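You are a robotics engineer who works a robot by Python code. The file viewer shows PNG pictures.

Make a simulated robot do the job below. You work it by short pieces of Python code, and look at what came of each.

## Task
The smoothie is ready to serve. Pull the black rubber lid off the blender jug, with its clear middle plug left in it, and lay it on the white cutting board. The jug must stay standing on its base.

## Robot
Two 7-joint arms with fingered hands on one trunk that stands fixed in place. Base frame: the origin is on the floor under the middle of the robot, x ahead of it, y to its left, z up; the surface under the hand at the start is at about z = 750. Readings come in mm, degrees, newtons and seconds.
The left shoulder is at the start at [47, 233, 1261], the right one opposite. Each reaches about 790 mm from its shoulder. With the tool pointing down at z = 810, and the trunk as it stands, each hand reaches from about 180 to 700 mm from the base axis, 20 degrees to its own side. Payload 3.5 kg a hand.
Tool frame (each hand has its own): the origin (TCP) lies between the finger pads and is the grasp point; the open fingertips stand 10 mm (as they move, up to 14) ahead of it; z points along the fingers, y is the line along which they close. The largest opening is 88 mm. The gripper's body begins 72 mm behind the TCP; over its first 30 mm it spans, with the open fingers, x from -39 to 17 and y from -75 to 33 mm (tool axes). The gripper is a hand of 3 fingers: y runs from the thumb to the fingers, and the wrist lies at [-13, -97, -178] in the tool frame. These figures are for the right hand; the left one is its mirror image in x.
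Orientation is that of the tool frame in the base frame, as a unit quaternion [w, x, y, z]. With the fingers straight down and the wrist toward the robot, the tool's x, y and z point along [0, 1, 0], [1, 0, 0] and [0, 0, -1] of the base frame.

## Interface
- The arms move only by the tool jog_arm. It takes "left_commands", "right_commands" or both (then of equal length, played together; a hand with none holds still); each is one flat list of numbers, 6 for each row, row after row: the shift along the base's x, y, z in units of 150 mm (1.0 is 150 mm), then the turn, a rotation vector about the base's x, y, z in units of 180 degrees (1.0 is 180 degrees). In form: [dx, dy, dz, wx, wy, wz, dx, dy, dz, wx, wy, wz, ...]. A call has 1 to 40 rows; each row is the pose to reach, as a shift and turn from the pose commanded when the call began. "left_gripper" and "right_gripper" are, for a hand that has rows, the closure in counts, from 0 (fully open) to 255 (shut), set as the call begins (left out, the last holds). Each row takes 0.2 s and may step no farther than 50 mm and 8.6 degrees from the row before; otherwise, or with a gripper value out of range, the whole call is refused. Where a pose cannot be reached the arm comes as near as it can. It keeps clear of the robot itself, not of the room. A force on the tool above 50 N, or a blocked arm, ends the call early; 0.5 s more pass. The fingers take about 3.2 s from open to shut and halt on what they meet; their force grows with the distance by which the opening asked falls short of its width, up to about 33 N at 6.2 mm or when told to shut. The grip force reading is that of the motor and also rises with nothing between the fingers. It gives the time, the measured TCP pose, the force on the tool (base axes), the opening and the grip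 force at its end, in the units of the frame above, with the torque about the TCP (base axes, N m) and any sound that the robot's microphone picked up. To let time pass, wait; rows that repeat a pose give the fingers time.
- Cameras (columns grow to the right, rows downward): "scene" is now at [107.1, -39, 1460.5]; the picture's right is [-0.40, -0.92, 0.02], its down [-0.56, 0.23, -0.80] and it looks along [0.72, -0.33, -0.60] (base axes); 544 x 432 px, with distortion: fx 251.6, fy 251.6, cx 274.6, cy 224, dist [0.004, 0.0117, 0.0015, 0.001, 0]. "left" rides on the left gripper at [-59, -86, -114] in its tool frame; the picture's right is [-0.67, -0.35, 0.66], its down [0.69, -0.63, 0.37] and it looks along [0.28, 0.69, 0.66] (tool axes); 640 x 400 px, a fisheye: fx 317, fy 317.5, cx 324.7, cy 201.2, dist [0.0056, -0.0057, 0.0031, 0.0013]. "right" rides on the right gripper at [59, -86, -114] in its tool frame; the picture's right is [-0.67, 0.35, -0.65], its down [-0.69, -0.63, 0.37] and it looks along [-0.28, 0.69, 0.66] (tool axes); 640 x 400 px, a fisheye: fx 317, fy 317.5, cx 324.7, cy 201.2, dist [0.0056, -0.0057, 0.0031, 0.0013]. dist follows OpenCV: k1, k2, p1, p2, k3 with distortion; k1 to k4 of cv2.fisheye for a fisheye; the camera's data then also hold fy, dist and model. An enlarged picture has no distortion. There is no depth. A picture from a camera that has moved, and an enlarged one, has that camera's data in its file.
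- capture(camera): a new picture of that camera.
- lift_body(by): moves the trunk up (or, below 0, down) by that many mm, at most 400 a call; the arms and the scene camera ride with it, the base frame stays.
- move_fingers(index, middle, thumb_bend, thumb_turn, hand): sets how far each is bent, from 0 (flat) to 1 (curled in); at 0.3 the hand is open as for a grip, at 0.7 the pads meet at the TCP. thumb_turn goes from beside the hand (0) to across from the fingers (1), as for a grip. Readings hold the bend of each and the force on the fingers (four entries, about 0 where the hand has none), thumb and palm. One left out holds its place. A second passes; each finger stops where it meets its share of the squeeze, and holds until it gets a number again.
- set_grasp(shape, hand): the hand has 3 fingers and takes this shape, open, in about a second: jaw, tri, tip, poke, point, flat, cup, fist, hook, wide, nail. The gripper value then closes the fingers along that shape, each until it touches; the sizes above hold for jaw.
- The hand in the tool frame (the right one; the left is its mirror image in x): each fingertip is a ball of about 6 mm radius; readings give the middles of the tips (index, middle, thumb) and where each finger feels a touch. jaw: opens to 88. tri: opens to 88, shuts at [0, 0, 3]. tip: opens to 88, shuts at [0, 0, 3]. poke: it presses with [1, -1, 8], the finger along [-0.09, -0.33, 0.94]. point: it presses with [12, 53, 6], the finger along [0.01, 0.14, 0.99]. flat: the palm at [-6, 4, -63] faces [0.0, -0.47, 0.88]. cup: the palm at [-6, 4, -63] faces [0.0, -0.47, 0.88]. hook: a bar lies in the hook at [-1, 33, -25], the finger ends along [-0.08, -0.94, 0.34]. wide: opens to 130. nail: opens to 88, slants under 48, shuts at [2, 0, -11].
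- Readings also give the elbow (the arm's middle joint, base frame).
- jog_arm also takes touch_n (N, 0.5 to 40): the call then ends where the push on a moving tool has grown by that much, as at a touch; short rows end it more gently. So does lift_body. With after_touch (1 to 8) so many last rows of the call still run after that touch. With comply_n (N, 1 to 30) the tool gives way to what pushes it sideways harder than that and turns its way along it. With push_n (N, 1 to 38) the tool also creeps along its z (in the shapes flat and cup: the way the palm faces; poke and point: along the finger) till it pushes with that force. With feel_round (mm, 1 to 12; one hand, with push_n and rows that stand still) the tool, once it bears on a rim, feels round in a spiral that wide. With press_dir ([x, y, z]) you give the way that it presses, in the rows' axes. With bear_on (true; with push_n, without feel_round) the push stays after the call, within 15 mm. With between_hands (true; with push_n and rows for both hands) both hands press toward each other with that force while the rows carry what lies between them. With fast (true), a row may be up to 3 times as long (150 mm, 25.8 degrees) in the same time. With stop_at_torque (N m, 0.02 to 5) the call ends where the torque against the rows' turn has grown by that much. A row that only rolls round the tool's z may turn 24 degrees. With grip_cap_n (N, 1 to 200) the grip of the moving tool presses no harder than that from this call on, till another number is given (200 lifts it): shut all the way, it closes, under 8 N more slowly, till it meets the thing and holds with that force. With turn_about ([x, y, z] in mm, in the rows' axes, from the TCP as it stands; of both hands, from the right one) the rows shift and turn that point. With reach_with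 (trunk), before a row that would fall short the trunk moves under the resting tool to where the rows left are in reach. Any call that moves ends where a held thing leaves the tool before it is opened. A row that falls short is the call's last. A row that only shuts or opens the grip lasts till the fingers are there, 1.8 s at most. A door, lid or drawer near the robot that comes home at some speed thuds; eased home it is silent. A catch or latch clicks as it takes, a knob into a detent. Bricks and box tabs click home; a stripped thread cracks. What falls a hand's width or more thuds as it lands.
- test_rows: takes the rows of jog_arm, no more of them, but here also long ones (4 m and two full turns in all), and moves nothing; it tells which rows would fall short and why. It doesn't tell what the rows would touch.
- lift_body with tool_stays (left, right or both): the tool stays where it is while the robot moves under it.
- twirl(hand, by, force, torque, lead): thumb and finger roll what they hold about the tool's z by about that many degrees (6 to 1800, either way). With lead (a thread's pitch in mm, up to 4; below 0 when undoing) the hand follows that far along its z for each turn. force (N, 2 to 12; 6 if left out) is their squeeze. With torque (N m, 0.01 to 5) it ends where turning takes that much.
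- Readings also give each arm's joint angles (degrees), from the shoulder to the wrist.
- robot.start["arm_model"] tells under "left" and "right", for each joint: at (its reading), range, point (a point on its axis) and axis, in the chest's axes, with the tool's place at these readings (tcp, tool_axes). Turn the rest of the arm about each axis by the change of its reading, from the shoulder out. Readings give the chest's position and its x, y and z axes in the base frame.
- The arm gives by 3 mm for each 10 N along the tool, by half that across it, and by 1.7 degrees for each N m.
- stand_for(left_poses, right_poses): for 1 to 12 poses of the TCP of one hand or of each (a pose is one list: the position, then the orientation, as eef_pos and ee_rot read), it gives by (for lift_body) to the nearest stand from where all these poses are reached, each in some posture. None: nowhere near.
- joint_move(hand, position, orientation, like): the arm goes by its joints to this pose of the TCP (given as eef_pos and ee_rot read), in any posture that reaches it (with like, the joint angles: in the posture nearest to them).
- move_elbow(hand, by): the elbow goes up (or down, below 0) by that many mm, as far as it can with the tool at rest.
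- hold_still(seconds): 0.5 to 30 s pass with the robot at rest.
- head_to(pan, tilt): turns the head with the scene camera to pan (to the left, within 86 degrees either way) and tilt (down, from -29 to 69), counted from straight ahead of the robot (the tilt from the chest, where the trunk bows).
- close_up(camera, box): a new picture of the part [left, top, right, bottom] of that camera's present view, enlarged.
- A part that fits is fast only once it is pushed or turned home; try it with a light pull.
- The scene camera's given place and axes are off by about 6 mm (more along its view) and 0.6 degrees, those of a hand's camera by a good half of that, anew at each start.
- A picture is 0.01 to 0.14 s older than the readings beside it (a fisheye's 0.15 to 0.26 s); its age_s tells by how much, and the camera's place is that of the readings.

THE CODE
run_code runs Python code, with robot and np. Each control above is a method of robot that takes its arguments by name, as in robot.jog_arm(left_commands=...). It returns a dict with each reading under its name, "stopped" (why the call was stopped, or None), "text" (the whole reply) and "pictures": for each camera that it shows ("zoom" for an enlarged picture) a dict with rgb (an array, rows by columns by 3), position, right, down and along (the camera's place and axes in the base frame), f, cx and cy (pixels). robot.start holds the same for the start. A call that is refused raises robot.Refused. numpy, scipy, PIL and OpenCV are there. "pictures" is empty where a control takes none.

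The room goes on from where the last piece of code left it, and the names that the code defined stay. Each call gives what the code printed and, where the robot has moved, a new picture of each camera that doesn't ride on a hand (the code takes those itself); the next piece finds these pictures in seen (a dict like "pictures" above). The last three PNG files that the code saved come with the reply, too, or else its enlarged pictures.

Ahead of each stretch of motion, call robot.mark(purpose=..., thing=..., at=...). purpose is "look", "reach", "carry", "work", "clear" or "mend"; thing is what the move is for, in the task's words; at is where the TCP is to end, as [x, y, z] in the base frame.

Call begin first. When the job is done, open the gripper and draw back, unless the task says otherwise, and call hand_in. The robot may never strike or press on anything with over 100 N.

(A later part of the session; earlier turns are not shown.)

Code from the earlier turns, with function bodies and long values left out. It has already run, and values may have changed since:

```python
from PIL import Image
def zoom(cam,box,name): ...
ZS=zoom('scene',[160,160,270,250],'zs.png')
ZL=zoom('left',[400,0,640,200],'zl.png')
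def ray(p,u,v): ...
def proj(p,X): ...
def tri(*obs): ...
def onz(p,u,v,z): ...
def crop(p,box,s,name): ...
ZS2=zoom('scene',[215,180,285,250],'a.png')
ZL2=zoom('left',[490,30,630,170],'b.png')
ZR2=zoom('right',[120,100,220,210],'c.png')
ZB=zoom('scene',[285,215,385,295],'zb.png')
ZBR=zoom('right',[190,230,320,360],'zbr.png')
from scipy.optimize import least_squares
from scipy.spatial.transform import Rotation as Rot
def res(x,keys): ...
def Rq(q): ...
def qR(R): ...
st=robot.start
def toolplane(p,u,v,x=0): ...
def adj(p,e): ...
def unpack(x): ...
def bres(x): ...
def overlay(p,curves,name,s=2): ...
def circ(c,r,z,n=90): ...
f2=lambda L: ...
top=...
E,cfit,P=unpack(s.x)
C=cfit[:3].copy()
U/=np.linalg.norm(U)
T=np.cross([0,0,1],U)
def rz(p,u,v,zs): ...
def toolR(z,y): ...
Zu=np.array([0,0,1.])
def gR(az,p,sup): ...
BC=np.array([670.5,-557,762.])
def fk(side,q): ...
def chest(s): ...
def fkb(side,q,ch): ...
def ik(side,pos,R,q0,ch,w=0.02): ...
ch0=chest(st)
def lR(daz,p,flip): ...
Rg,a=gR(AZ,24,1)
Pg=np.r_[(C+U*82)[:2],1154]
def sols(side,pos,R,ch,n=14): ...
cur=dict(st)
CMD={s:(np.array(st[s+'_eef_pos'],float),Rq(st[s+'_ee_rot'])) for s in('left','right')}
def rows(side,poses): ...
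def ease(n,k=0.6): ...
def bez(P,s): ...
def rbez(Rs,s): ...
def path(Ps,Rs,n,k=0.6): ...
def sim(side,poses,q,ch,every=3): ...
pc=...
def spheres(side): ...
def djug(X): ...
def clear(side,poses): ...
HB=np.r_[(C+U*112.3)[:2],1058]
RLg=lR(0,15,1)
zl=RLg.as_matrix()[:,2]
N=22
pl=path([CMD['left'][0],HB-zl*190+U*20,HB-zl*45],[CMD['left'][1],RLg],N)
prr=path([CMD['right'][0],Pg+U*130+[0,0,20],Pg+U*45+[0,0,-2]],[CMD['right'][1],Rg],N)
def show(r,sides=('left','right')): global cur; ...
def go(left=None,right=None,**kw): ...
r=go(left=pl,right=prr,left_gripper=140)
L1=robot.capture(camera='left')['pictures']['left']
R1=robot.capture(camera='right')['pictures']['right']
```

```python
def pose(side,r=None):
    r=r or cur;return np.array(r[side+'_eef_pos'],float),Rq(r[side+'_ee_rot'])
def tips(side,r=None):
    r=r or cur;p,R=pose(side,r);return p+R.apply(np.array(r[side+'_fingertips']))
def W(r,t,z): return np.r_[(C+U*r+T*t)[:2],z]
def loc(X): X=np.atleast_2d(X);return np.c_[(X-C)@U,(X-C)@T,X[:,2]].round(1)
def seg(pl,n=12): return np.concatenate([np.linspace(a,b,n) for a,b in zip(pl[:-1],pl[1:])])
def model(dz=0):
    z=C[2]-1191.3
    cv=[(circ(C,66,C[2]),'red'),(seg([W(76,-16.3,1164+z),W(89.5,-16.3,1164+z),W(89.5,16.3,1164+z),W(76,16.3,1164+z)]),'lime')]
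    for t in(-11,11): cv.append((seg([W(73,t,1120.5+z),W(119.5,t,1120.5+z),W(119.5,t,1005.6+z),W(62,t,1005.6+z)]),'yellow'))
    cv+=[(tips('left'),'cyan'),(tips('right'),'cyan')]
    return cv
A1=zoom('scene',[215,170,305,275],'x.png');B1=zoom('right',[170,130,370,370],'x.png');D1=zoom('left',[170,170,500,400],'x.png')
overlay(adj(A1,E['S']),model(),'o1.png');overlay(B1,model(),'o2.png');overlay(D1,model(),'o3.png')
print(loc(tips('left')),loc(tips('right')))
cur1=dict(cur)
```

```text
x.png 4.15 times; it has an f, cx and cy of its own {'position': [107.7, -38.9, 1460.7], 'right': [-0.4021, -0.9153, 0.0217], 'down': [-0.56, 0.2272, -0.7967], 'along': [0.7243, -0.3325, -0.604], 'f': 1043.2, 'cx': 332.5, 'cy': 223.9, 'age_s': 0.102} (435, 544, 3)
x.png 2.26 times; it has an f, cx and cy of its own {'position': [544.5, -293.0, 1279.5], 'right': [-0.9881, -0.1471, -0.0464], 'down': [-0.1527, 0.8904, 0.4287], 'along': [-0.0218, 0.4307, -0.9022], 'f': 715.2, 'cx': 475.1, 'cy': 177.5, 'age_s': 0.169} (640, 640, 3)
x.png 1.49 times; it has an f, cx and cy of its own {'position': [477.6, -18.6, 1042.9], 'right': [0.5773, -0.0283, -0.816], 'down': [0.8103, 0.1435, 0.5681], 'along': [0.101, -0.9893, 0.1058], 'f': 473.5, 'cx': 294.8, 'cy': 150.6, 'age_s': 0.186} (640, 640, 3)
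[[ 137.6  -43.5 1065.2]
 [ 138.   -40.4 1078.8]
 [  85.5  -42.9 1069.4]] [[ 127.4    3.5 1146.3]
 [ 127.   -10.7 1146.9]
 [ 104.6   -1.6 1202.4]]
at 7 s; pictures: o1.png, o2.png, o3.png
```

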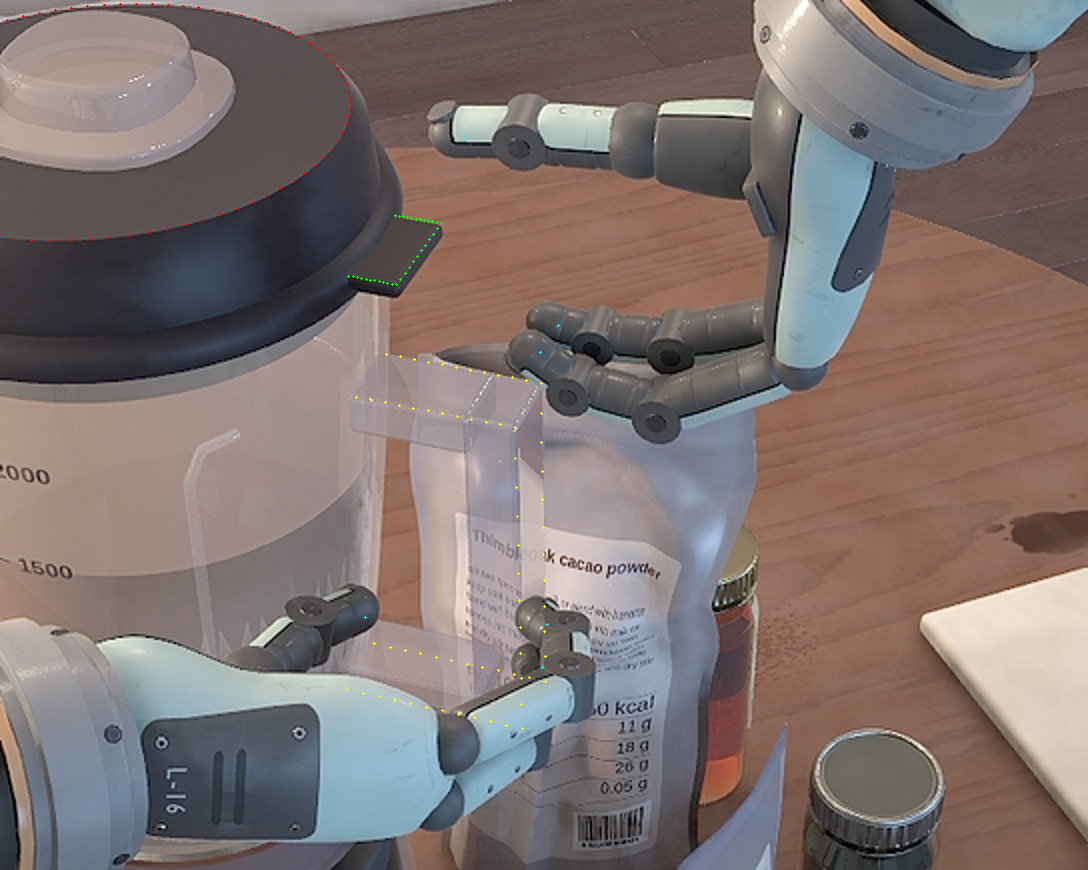

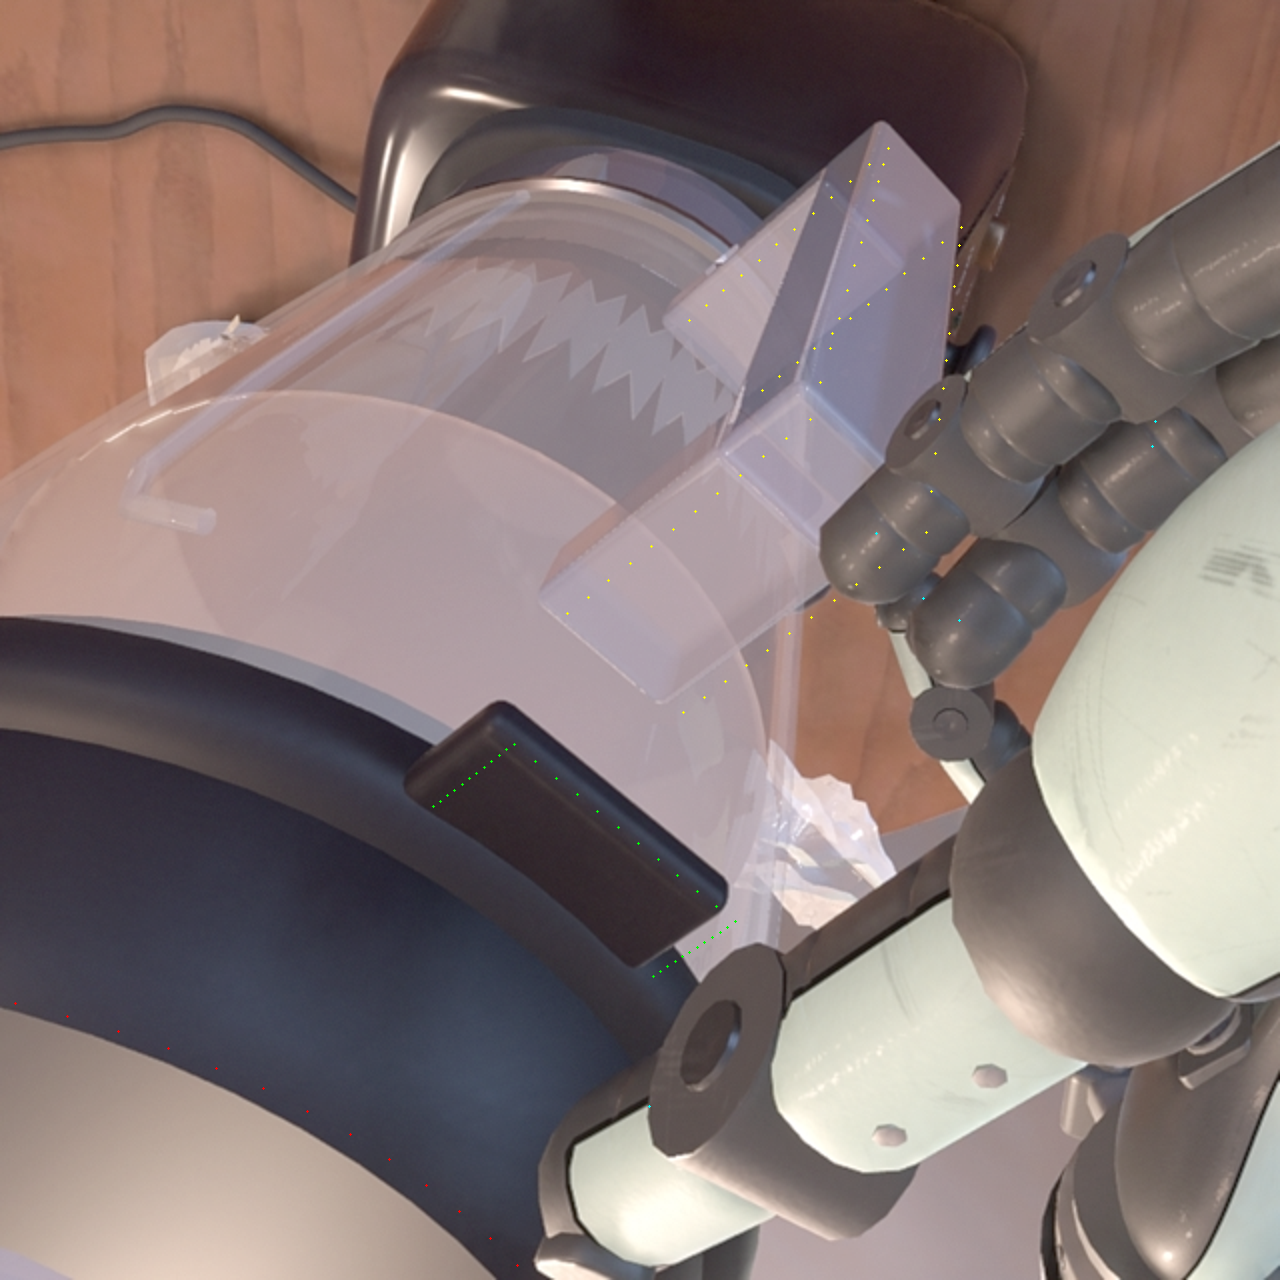

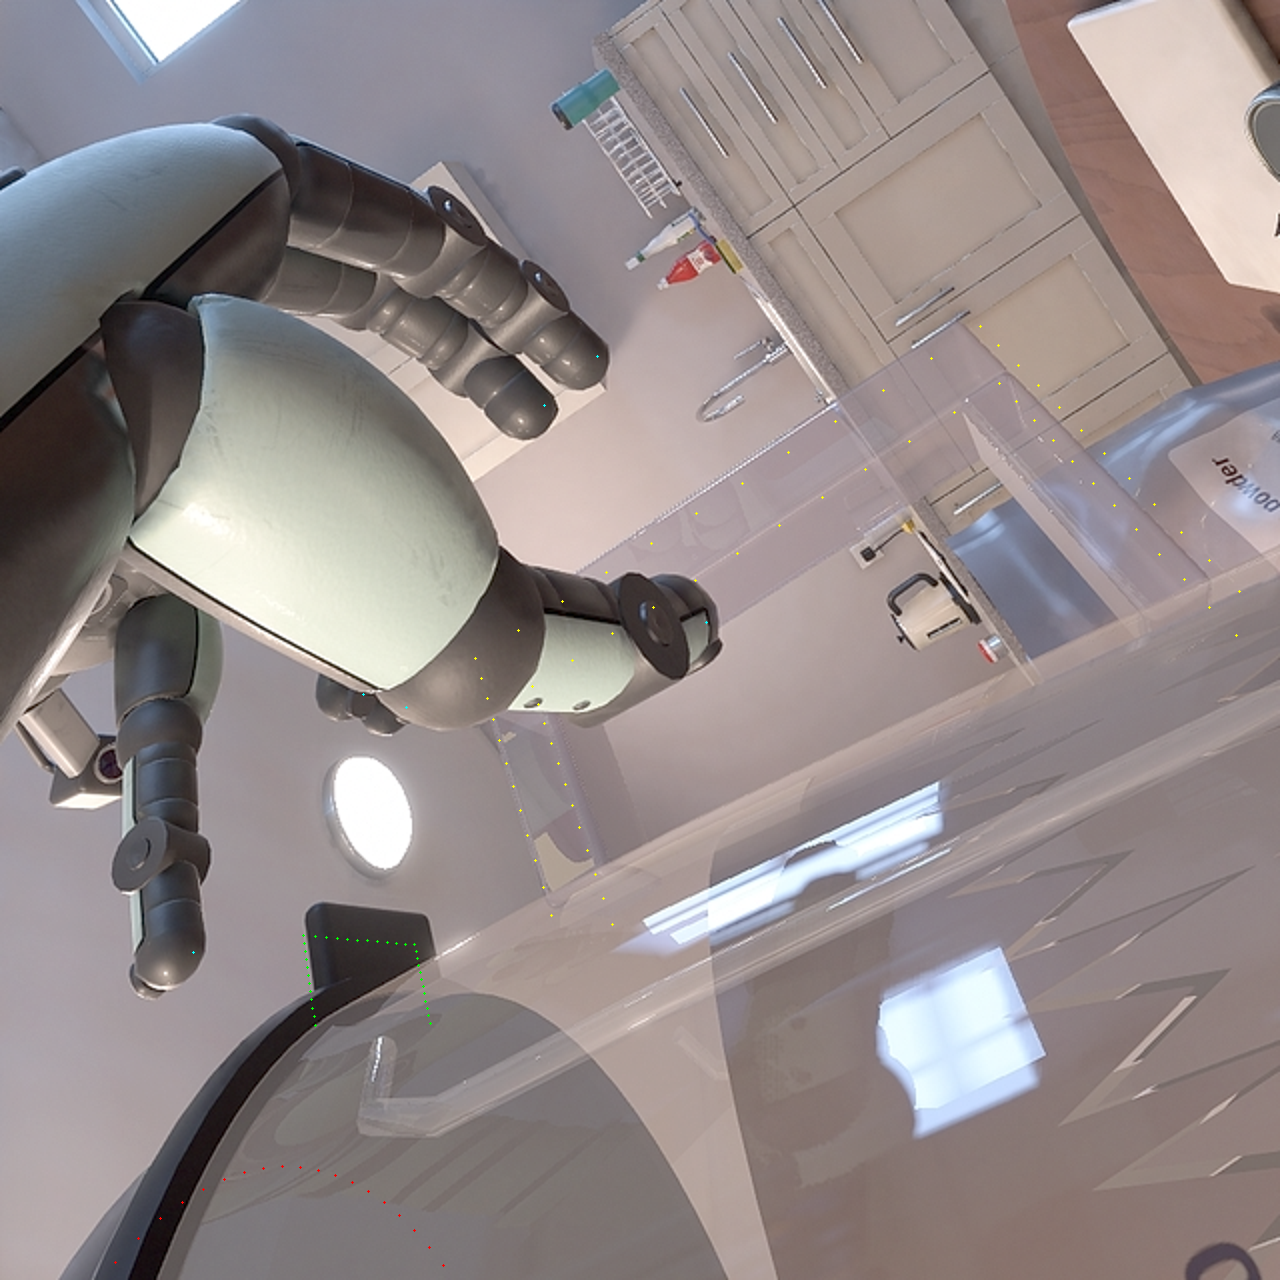

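```python
h=lambda u,v:(u/2-.25,v/2-.25)
def adjc(p,m,e):
    Rc=np.c_[p['right'],p['down'],p['along']]
    return adj(p,np.r_[Rc@m[:3]+e[:3],Rc@m[3:]+e[3:]])
names=['cx','cy','az','zt','rt','tr','tw','tz','hr','hw','hz1','hz0','hi']
g0=np.array([624.8,-106.4,50.26,1191.3,66,90,16.5,1164,119.6,11.2,1120.5,1005.6,105.3])
def gp(g,r,t,z):
    a=np.radians(g['az']);u=-np.array([np.cos(a),np.sin(a),0]);tt=np.cross(Zu,u)
    return np.array([g['cx'],g['cy'],z])+u*r+tt*t
F={'tfT':lambda g:gp(g,g['tr']-.5,g['tw']-.5,g['tz']-.5),'tnT':lambda g:gp(g,g['tr']-.5,-g['tw']+.5,g['tz']-.5),
'tfB':lambda g:gp(g,g['tr']-.3,g['tw']-.3,g['tz']-3.7),'tnB':lambda g:gp(g,g['tr']-.3,-g['tw']+.3,g['tz']-3.7),
'hfT':lambda g:gp(g,g['hr'],g['hw'],g['hz1']),'hnT':lambda g:gp(g,g['hr'],-g['hw'],g['hz1']),
'hfB':lambda g:gp(g,g['hr'],g['hw'],g['hz0']),'hnB':lambda g:gp(g,g['hr'],-g['hw'],g['hz0']),
'hfI':lambda g:gp(g,g['hi'],g['hw'],g['hz1']),'hnI':lambda g:gp(g,g['hi'],-g['hw'],g['hz1'])}
OB=[('tfT','S0',ZS2,256,106),('tfT','L0',ZL2,367,249),('tfT','R0',ZR2,459,239),('tnT','S0',ZS2,223,151),('tnT','L0',ZL2,392,318),('tnT','R0',ZR2,314,223),
('hfT','S0',ZS2,331,225),('hfT','L0',ZL2,485,309),('hfT','R0',ZR2,403,420),('hnT','S0',ZS2,313,258),('hnT','L0',ZL2,505,355),('hnT','R0',ZR2,308,417),
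('hnB','L0',ZL2,427,518),('hnB','R0',ZR2,205,580),('hnI','S0',ZS2,274,249),('hnI','L0',ZL2,439,372),('hnI','R0',ZR2,301,368),('hfI','S0',ZS2,296,217),('hfI','L0',ZL2,418,327),('hfI','R0',ZR2,394,371),
('tfB','R1',B1,*h(503,698)),('tnB','R1',B1,*h(730,886)),('tnT','R1',B1,*h(722,908)),('hfT','R1',B1,*h(803,385)),('hfI','R1',B1,*h(722,455)),('hfB','R1',B1,*h(882,120)),('hnB','R1',B1,*h(961,203)),
('tnB','L1',D1,*h(316,902)),('tfB','L1',D1,*h(428,913)),('hnB','L1',D1,*h(962,321)),('hfB','L1',D1,*h(1007,372)),
('b0','S0',ZB,111,159),('b0','R0',ZBR,395,111),('b1','S0',ZB,263,115),('b1','R0',ZBR,543,240),('b1','L0',ZL2,561,131),('b2','S0',ZB,258,345),('b2','R0',ZBR,217,384),('b2','L0',ZL,570,491),('b3','S0',ZB,425,283),('b3','L1',D1,*h(1067,21)),
('R2','S1',A1,*h(452,133)),('R0','S1',A1,*h(545,320)),('R1','S1',A1,*h(529,353)),('L2','S1',A1,*h(358,607)),('L1','S1',A1,*h(536,615)),('L0','S1',A1,*h(530,662)),
('R0','R1',B1,*h(875,548)),('R1','R1',B1,*h(970,628)),('R2','R1',B1,*h(620,1195)),('L0','L1',D1,*h(577,358)),('L1','L1',D1,*h(523,405)),('L2','L1',D1,*h(682,612)),('R2','L1',D1,*h(170,950)),
('tnT','S1',A1,*h(398,285)),('tfT','S1',A1,*h(441,226)),('hnT','S1',A1,*h(517,429))]
TOP={'S0':top['S'],'L0':top['L'],'R0':top['R'],'R1':(B1,f2([(2,1008),(150,1051),(300,1126),(400,1196),(490,1276)]))}
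views=['S0','L0','R0','S1','L1','R1']
free={'b0':P[6],'b1':P[7],'b2':P[8],'b3':np.array([571,-627,762.])}
for i in range(3): free['R%d'%i]=tips('right',cur1)[i];free['L%d'%i]=tips('left',cur1)[i]
fk_=list(free)
def un2(x):
    g=dict(zip(names,x[:13]));M=dict(zip('SLR',x[13:31].reshape(3,6)));n=31+6*len(views)
    return g,M,dict(zip(views,x[31:n].reshape(-1,6))),dict(zip(fk_,x[n:].reshape(-1,3)))
def res2(x):
    g,M,V,Q=un2(x);r=[]
    for k,sg in(('S',1),('L',.55),('R',.55)): r+=list(M[k][:3]/(4*sg))+list(M[k][3:]/(.4*sg))
    for k in views:
        sg=.2 if k[0]=='S' else 1;r+=list(V[k][:3]/(1.2*sg))+list(V[k][3:]/(.2*sg))
    for k in fk_:
        r+=[(Q[k][2]-762)/5] if k[0]=='b' else list((Q[k]-free[k])/3.5)
    cache={}
    for f,v,p,u_,v_ in OB:
        X=Q[f] if f in Q else F[f](g)
        if id(p) not in cache: cache[id(p)]=adjc(p,M[v[0]],V[v])
        o,d=ray(cache[id(p)],u_,v_);r+=list(np.cross(d,X-o)/(0.8 if f in Q else 0.4))
    for v,(p,pp) in TOP.items():
        p=adjc(p,M[v[0]],V[v])
        for u_,v_ in pp:
            o,d=ray(p,u_,v_);X=o+d*(g['zt']-o[2])/d[2];r.append((np.hypot(X[0]-g['cx'],X[1]-g['cy'])-g['rt'])/.7)
    return np.array(r)
s=least_squares(res2,np.r_[g0,np.zeros(18+6*len(views)),np.concatenate([free[k] for k in fk_])],loss='soft_l1',f_scale=1.5)
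g,M,V,Q=un2(s.x);print({k:round(v,1) for k,v in g.items()},np.std(s.fun),np.abs(s.fun).max())
print({k:v.round(2) for k,v in M.items()});print({k:v.round(2) for k,v in V.items()})
C=np.array([g['cx'],g['cy'],g['zt']]);a=np.radians(g['az']);U=-np.array([np.cos(a),np.sin(a),0]);T=np.cross(Zu,U)
for k in fk_:
    if k[0]=='b': print(k,Q[k].round(1))
    else:
        p,R=pose('right' if k[0]=='R' else 'left',cur1);print(k,'seen',loc(Q[k]),'read',loc(free[k]),'tool diff',R.inv().apply(Q[k]-free[k]).round(1))
```

```text
{'cx': np.float64(625.4), 'cy': np.float64(-108.7), 'az': np.float64(50.2), 'zt': np.float64(1188.3), 'rt': np.float64(65.9), 'tr': np.float64(89.9), 'tw': np.float64(16.7), 'tz': np.float64(1161.3), 'hr': np.float64(119.5), 'hw': np.float64(11.1), 'hz1': np.float64(1117.8), 'hz0': np.float64(1003.4), 'hi': np.float64(105.3)} 0.8248650433682787 6.267020719933054
{'S': array([-1.09,  0.91,  2.76, -0.02,  0.21, -0.13]), 'L': array([ 1.91,  0.73, -1.  , -0.05,  0.13, -0.05]), 'R': array([ 0.01,  0.63,  8.1 , -0.01,  0.09, -0.07])}
{'S0': array([ 0.01, -0.02, -0.01, -0.  ,  0.  , -0.01]), 'L0': array([-0.98, -0.16,  0.92, -0.  ,  0.12, -0.16]), 'R0': array([-0.03, -0.22,  0.27, -0.06, -0.01,  0.06]), 'S1': array([-0.01,  0.02,  0.01,  0.  , -0.  ,  0.  ]), 'L1': array([ 0.53, -1.04, -0.38, -0.08,  0.19,  0.01]), 'R1': array([ 0.27,  0.63, -1.  ,  0.03,  0.06,  0.  ])}
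b0 [ 768.  -488.9  761.3]
b1 [ 768.8 -628.6  760.4]
b2 [ 570.4 -489.2  760.9]
b3 [ 567.5 -623.5  767.1]
R0 seen [[1.2480e+02 5.0000e-01 1.1466e+03]] read [[ 125.9    1.7 1146.3]] tool diff [-1.2 -0.7  0.8]
L0 seen [[ 134.9  -45.9 1066.4]] read [[ 136.1  -45.3 1065.2]] tool diff [ 1.  -1.2 -0.8]
R1 seen [[ 125.2  -14.  1145.6]] read [[ 125.6  -12.5 1146.9]] tool diff [-1.5  1.   0.8]
L1 seen [[ 135.7  -42.3 1080.2]] read [[ 136.6  -42.2 1078.8]] tool diff [ 1.4 -0.9 -0.4]
R2 seen [[ 101.9   -5.  1202.8]] read [[ 103.1   -3.5 1202.4]] tool diff [-1.5 -0.8  0.9]
L2 seen [[  84.4  -44.  1070.2]] read [[  84.   -44.8 1069.4]] tool diff [1.  0.4 0.6]
at 7 s; pictures: none, as the robot has not moved
```

```python
aD=adjc(D1,M['L'],V['L1']);aB=adjc(B1,M['R'],V['R1']);aA=adjc(A1,M['S'],V['S1']);aS=adjc(ZS,M['S'],V['S0'])
def minr(p,u,v):
    o,d=ray(p,*h(u,v));t=-((o-C)[:2]@d[:2])/(d[:2]@d[:2]);X=o+t*d;return round(np.linalg.norm((X-C)[:2]),1),round(X[2])
print([minr(aD,*q) for q in[(460,945),(500,925),(600,872),(800,775),(1000,675),(1200,585)]],[minr(aA,*q) for q in[(381,320),(378,500)]])
zs=[1160,1155,1150,1145,1140,1135,1130]
for n,p,u,v in[('skB',aB,420,712),('skB',aB,300,660),('skS',aS,450,565),('skD',aD,500,1003),('skD',aD,600,1075),('skD',aD,700,1210),('beadD',aD,230,1066),('rimD',aD,260,1075)]: print(n,rz(p,u/2,v/2,zs))
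pL,RL_=pose('left');pR,RR_=pose('right')
seenL=np.array([Q['L%d'%i] for i in range(3)]);seenR=np.array([Q['R%d'%i] for i in range(3)])
DR=RR_.inv().apply(seenR-tips('right',cur1)).mean(0);print(DR)
midL=(seenL[:2].mean(0)+seenL[2])/2
dL=W(112.4,2,1058)-midL;print('dL',dL)
Lg=(CMD['left'][0]+dL,CMD['left'][1])
Rg2,a=gR(g['az'],25,1)
low_t=np.array(cur['right_fingertips'])[:2].mean(0)+DR
errR=pR-CMD['right'][0]
Rgoal=(W(82,0,1149)-Rg2.apply(low_t)-errR,Rg2)
print(Rgoal[0]-CMD['right'][0],loc(Rgoal[0]+errR+Rg2.apply(np.array(cur['right_fingertips'])+DR)))
pl=path([CMD['left'][0],Lg[0]],[CMD['left'][1],Lg[1]],7)
prr=path([CMD['right'][0],Rgoal[0]+U*20,Rgoal[0]],[CMD['right'][1],Rg2,Rg2],7)
print(robot.test_rows(left_commands=rows('left',pl+pl[-1:]),right_commands=rows('right',prr+[(Rgoal[0]+[0,0,50],Rg2)]))['text'])
```

```text
[(np.float64(73.0), 1129), (np.float64(72.4), 1122), (np.float64(71.5), 1104), (np.float64(68.7), 1070), (np.float64(66.3), 1038), (np.float64(63.1), 1008)] [(np.float64(70.0), 1116), (np.float64(65.3), 1049)]
skB [86.6, 81.7, 76.8, 71.8, 66.9, 61.9, 57.0]
skB [86.4, 81.5, 76.6, 71.7, 66.9, 62.1, 57.3]
skS [94.7, 87.6, 80.6, 73.5, 66.5, 59.6, 52.7]
skD [85.2, 79.4, 74.2, 69.9, 66.6, 64.4, 63.4]
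skD [97.2, 88.3, 79.8, 71.9, 64.6, 58.3, 53.4]
skD [110.4, 99.3, 88.4, 77.6, 67.1, 57.0, 47.6]
beadD [76.8, 78.2, 80.0, 82.1, 84.6, 87.4, 90.5]
rimD [72.9, 74.1, 75.8, 77.9, 80.4, 83.3, 86.5]
[-1.38837104 -0.14489161  0.85739824]
dL [ 33.75162375 -31.42999968 -13.72954078]
[32.68274941 28.72350231  2.64741293] [[  82.2    7.1 1148.8]
 [  81.8   -7.1 1149.2]
 [  58.6    1.7 1204.5]]
every row is in reach
left fingertips at the last pose, as now bent (base frame): [[537.0, -216.0, 1051.0], [540.0, -218.0, 1065.0], [570.0, -176.0, 1056.0]]
right fingertips at the last pose, as now bent (base frame): [[579.0, -177.0, 1199.0], [568.0, -168.0, 1199.0], [589.0, -157.0, 1254.0]]
at 7 s; pictures: scene
```

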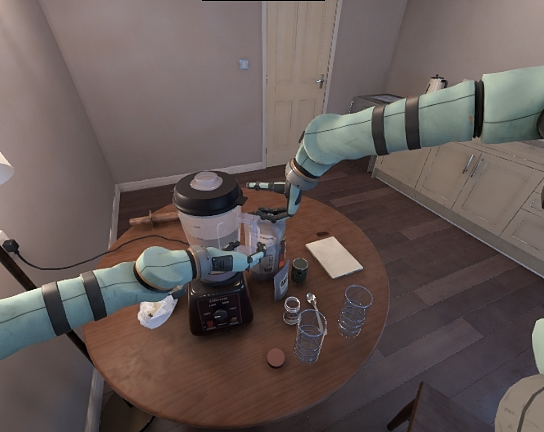

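```python
robot.mark(purpose='reach',thing='black rubber lid (right hand) and jug handle (left hand)',at=[float(v) for v in Rgoal[0]])
r=go(left=pl,right=prr,touch_n=4)
def rt(): 
    p,R=pose('right');return loc(tips('right')+R.apply(DR))
print(loc(tips('left')),rt())
def model():
    cv=[(circ(C,g['rt'],C[2]),'red'),(seg([W(76,-16.5,g['tz']),W(89.7,-16.5,g['tz']),W(89.7,16.5,g['tz']),W(76,16.5,g['tz'])]),'lime')]
    for t in(-11,11): cv.append((seg([W(73,t,g['hz1']),W(119.5,t,g['hz1']),W(119.5,t,g['hz0']),W(62,t,g['hz0'])]),'yellow'))
    return cv+[(tips('left'),'cyan'),(tips('right')+pose('right')[1].apply(DR),'cyan')]
def zq(cam,box): return robot.close_up(camera=cam,box=box)['pictures']['zoom']
def look():
    a=adjc(zq('scene',[165,155,295,280]),M['S'],V['S1']);b=adjc(zq('right',[170,170,400,400]),M['R'],V['R1']);d=adjc(zq('left',[120,170,450,400]),M['L'],V['L1'])
    overlay(a,model(),'o1.png');overlay(b,model(),'o2.png');overlay(d,model(),'o3.png');return a,b,d
V2=look()
```

```text
left err [-1.1  1.1  0.3] [-0.1  0.2 -0.4]
right err [0.3 1.8 2.5] [ 0.1  0.2 -0.3]
t 9.8 stopped None
  left eef_pos=[552.3, -195.3, 1056.2] wrist_force=[-0.4, 0.3, 0.2] ft_torque=[-0.01, -0.01, -0.01] width=39.7 grip_force=0.0 bend=[0.52, 0.52, 0.51, 1.0] finger forces=[0.0, 0.0, 0.0, 0.0, 0.0, 0.0] fingertips=[[-4.4, 25.5, 3.4], [9.5, 26.0, 2.9], [-0.2, -26.6, 2.6]] joint angles=[76.1, 17.6, -75.1, 67.9, -31.8, 15.3, 16.8]
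  right eef_pos=[576.6, -173.5, 1157.1] wrist_force=[0.6, 0.1, 0.3] ft_torque=[-0.01, -0.01, 0.01] width=45.9 grip_force=0.1 bend=[0.68, 0.68, 0.34, 0.97] finger forces=[0.0, 0.1, 0.1, 0.0, 0.0, 0.1] fingertips=[[5.2, 8.2, 2.4], [-9.0, 7.6, 2.6], [-0.2, -52.3, 0.3]] joint angles=[120.4, 64.7, -120.8, 93.4, 144.4, -49.0, 173.5]
  > left joints allow a turn about the tool's z of: [70.0, -70.0]
  > right joints allow a turn about the tool's z of: [10.0, -30.0]
[[ 138.8    1.2 1051.2]
 [ 139.3    4.3 1064.7]
 [  86.7    1.8 1055.2]] [[  81.5    7.7 1148.4]
 [  81.    -6.5 1148.9]
 [  57.7    2.7 1204.1]]
at 10 s; pictures: scene, o1.png, o2.png, o3.png
```

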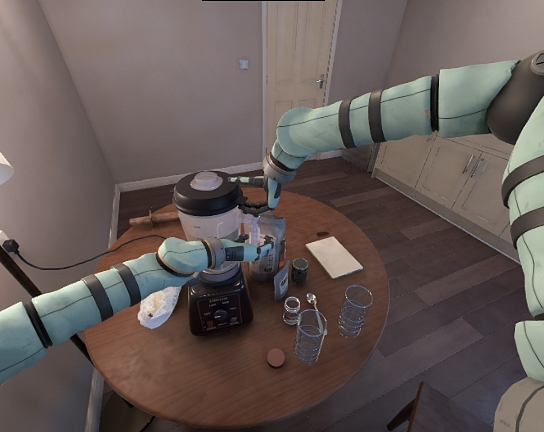

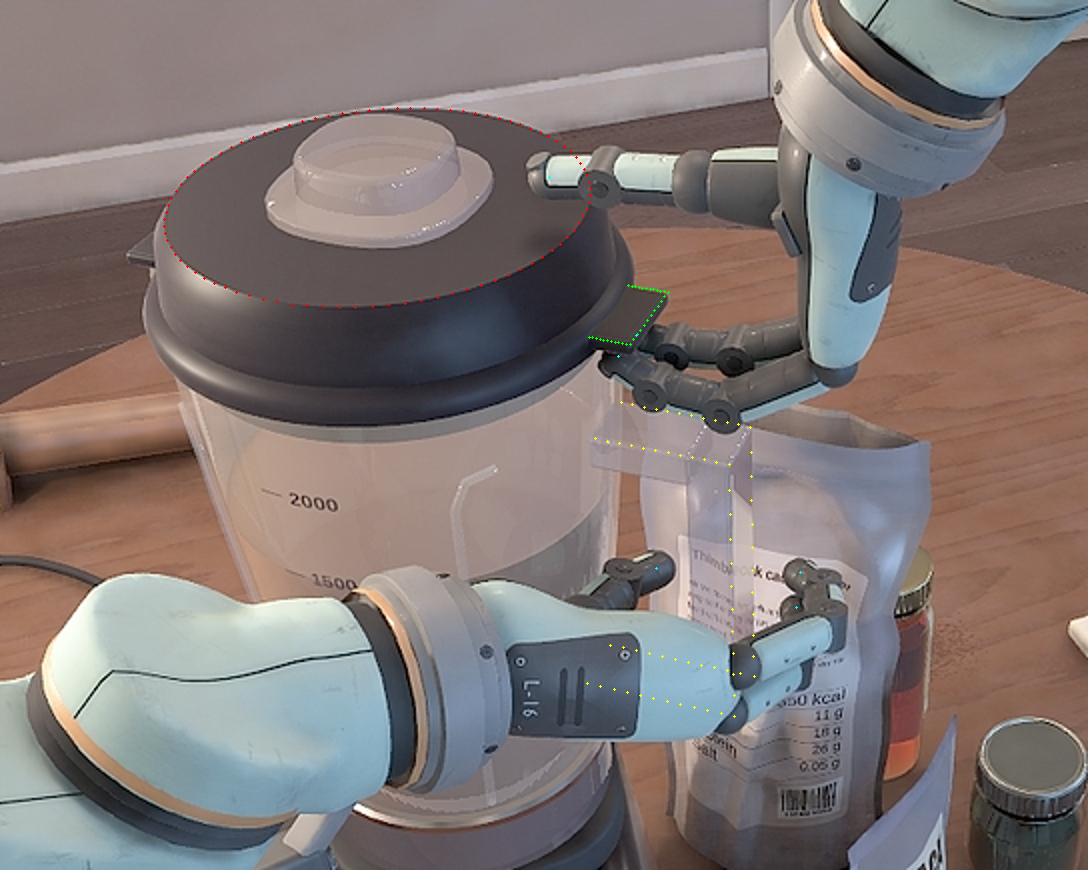

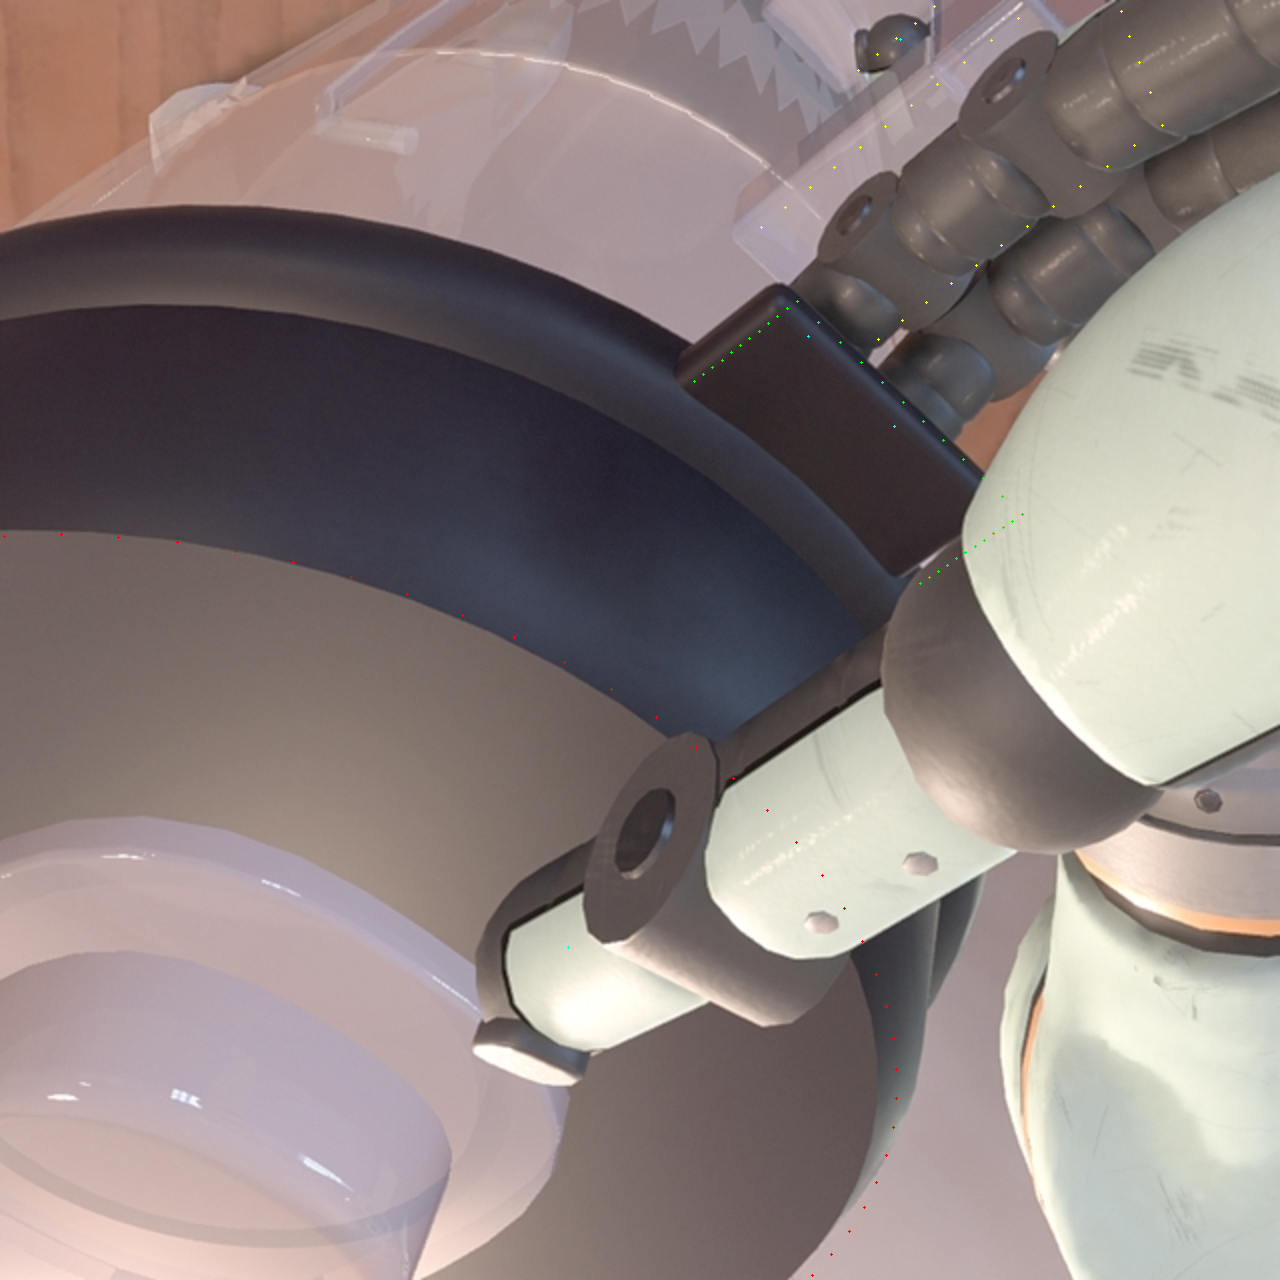

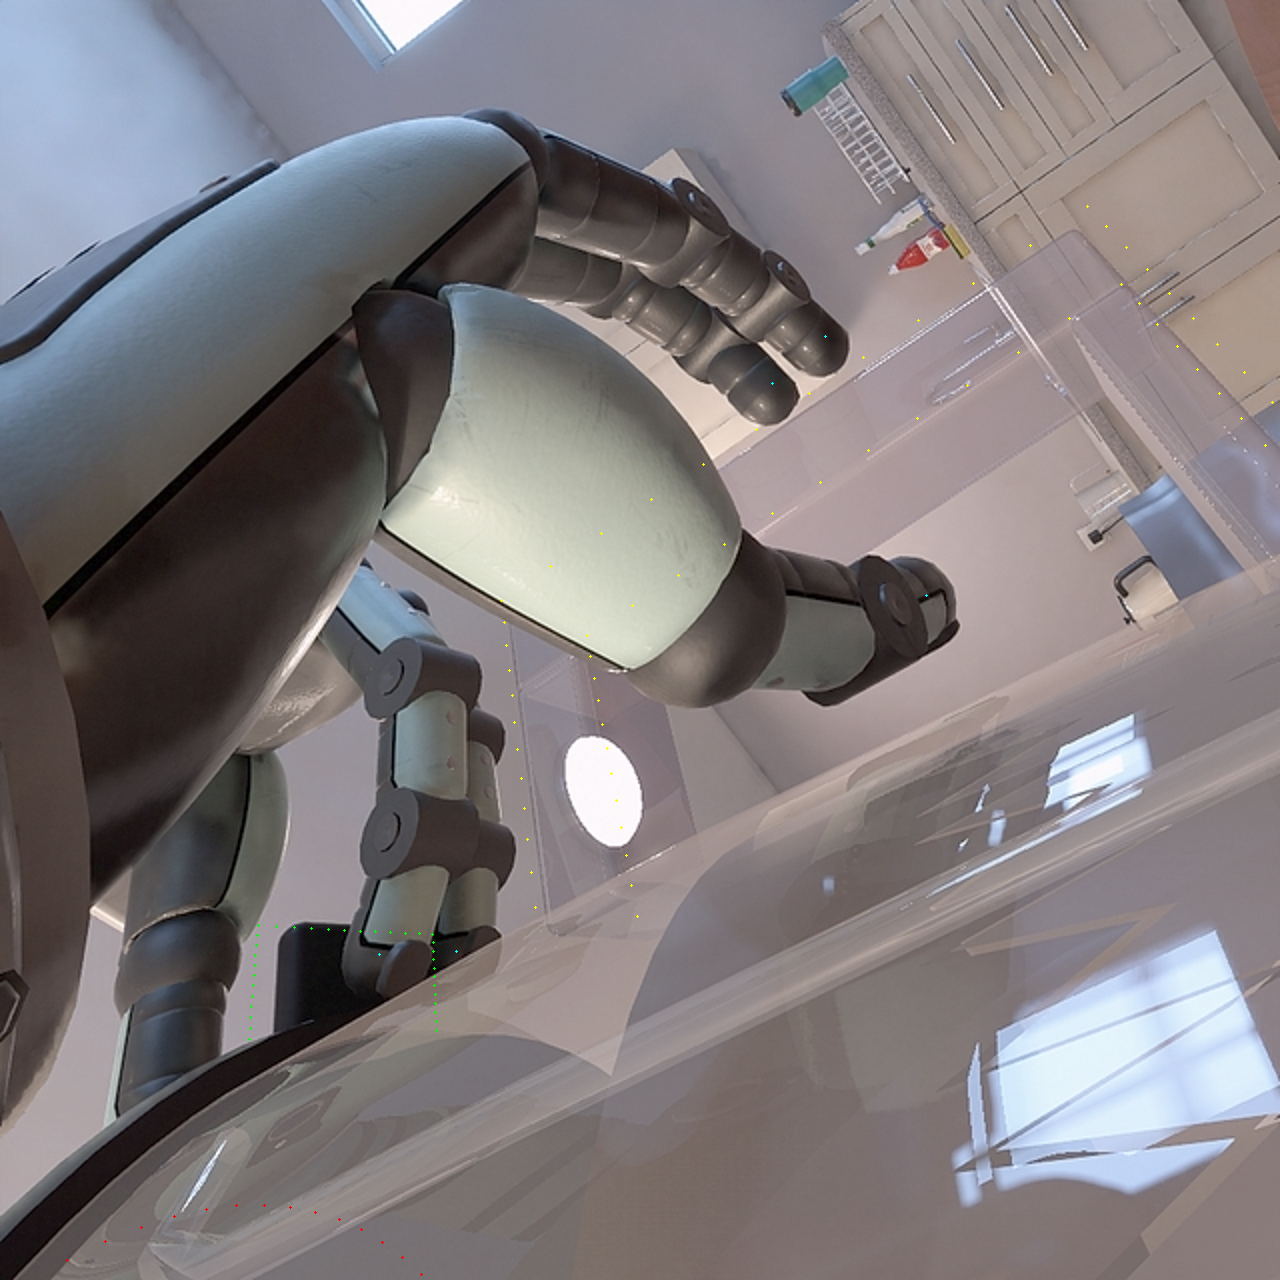

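```python
robot.mark(purpose='reach',thing='blender jug handle',at=[float(v) for v in CMD['left'][0]])
r=go(left=[CMD['left']],left_gripper=255)
print(loc(tips('left')))
```

```text
left err [-1.   1.   0.6] [-0.1  0.2 -0.4]
t 12.0 stopped None
  left eef_pos=[552.4, -195.4, 1056.5] wrist_force=[-0.4, 0.1, 0.4] ft_torque=[0.03, 0.02, -0.04] width=8.6 grip_force=33.0 bend=[0.67, 0.67, 0.63, 1.0] finger forces=[20.9, 9.7, 0.1, 0.1, 29.3, 0.1] fingertips=[[-4.2, 9.3, 3.0], [10.5, 9.5, 1.7], [0.8, -13.9, 1.7]] joint angles=[76.1, 17.6, -75.0, 67.8, -31.8, 15.5, 16.7]
  right eef_pos=[576.2, -173.7, 1157.4] wrist_force=[0.1, -0.2, 0.3] ft_torque=[0.0, -0.01, 0.02] width=45.9 grip_force=0.0 bend=[0.68, 0.68, 0.34, 0.97] finger forces=[0.1, 0.0, 0.1, 0.0, 0.0, 0.0] fingertips=[[5.2, 8.2, 2.4], [-9.0, 7.6, 2.6], [-0.2, -52.3, 0.3]] joint angles=[120.5, 64.7, -120.8, 93.5, 144.3, -48.9, 173.5]
  > left_mean force: [-0.47, -0.54, -0.05]
  > left_touch: [[-5.3, 7.0, 3.4], [11.3, 7.2, 1.3], [-0.2, -8.9, 2.3]]
  > right_mean force: [0.19, 0.01, -0.05]
  > left joints allow a turn about the tool's z of: [70.0, -70.0]
[[ 122.6    1.1 1051.7]
 [ 122.8    3.7 1066.2]
 [  99.4    1.3 1056.8]]
at 12 s; pictures: scene
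```

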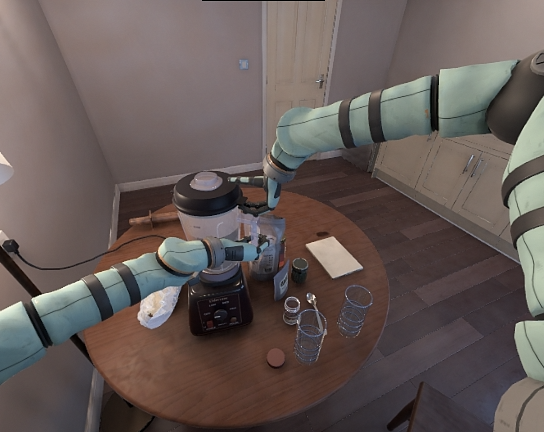

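```python
robot.mark(purpose='reach',thing='black rubber lid',at=[float(v) for v in CMD['right'][0]])
r=robot.move_fingers(index=0.78,middle=0.78,thumb_bend=0.48,hand='right');show(r)
print(rt())
def touch(r):
    p,R=pose('right');return loc(p+R.apply(np.array([t for t in r['right_touch'] if t is not None])+DR))
if r.get('right_touch'): print(touch(r))
V3=look()
```

```text
t 13.1 stopped None
  left eef_pos=[552.9, -196.3, 1057.4] wrist_force=[0.0, -2.6, 0.4] ft_torque=[0.02, 0.02, -0.04] width=8.2 grip_force=32.7 bend=[0.67, 0.67, 0.63, 1.0] finger forces=[21.4, 10.3, 0.0, 0.1, 29.1, 0.0] fingertips=[[-4.2, 9.3, 3.0], [10.5, 9.5, 1.7], [0.8, -13.9, 1.7]] joint angles=[76.2, 17.5, -75.1, 67.7, -31.8, 15.4, 16.8]
  right eef_pos=[576.5, -172.5, 1156.9] wrist_force=[-0.8, 2.6, -0.6] ft_torque=[0.24, -0.27, 0.01] width=28.1 grip_force=26.6 bend=[0.72, 0.72, 0.49, 0.98] finger forces=[17.3, 12.5, 0.0, 0.1, 24.4, 0.0] fingertips=[[6.0, 3.9, -0.7], [-9.3, 4.5, -0.1], [2.9, -39.0, 1.6]] joint angles=[120.3, 64.9, -120.8, 93.9, 143.8, -47.8, 173.4]
  > left_mean force: [-1.12, -1.32, -0.15]
  > left_touch: [[-4.6, 6.9, 2.9], [10.5, 6.8, 2.1], [-0.1, -9.3, 2.2]]
  > right_mean force: [-0.06, 1.6, -0.38]
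  > right_touch: [[6.2, 0.2, -0.8], [-8.7, 2.3, -2.1], [2.2, -35.7, 4.5]]
[[  81.7    7.8 1153.4]
 [  81.4   -7.5 1152.7]
 [  61.9    4.9 1191.5]]
[[  80.2    8.1 1156.8]
 [  82.3   -6.9 1155.5]
 [  60.6    4.2 1187.3]]
at 13 s; pictures: scene, o1.png, o2.png, o3.png
```

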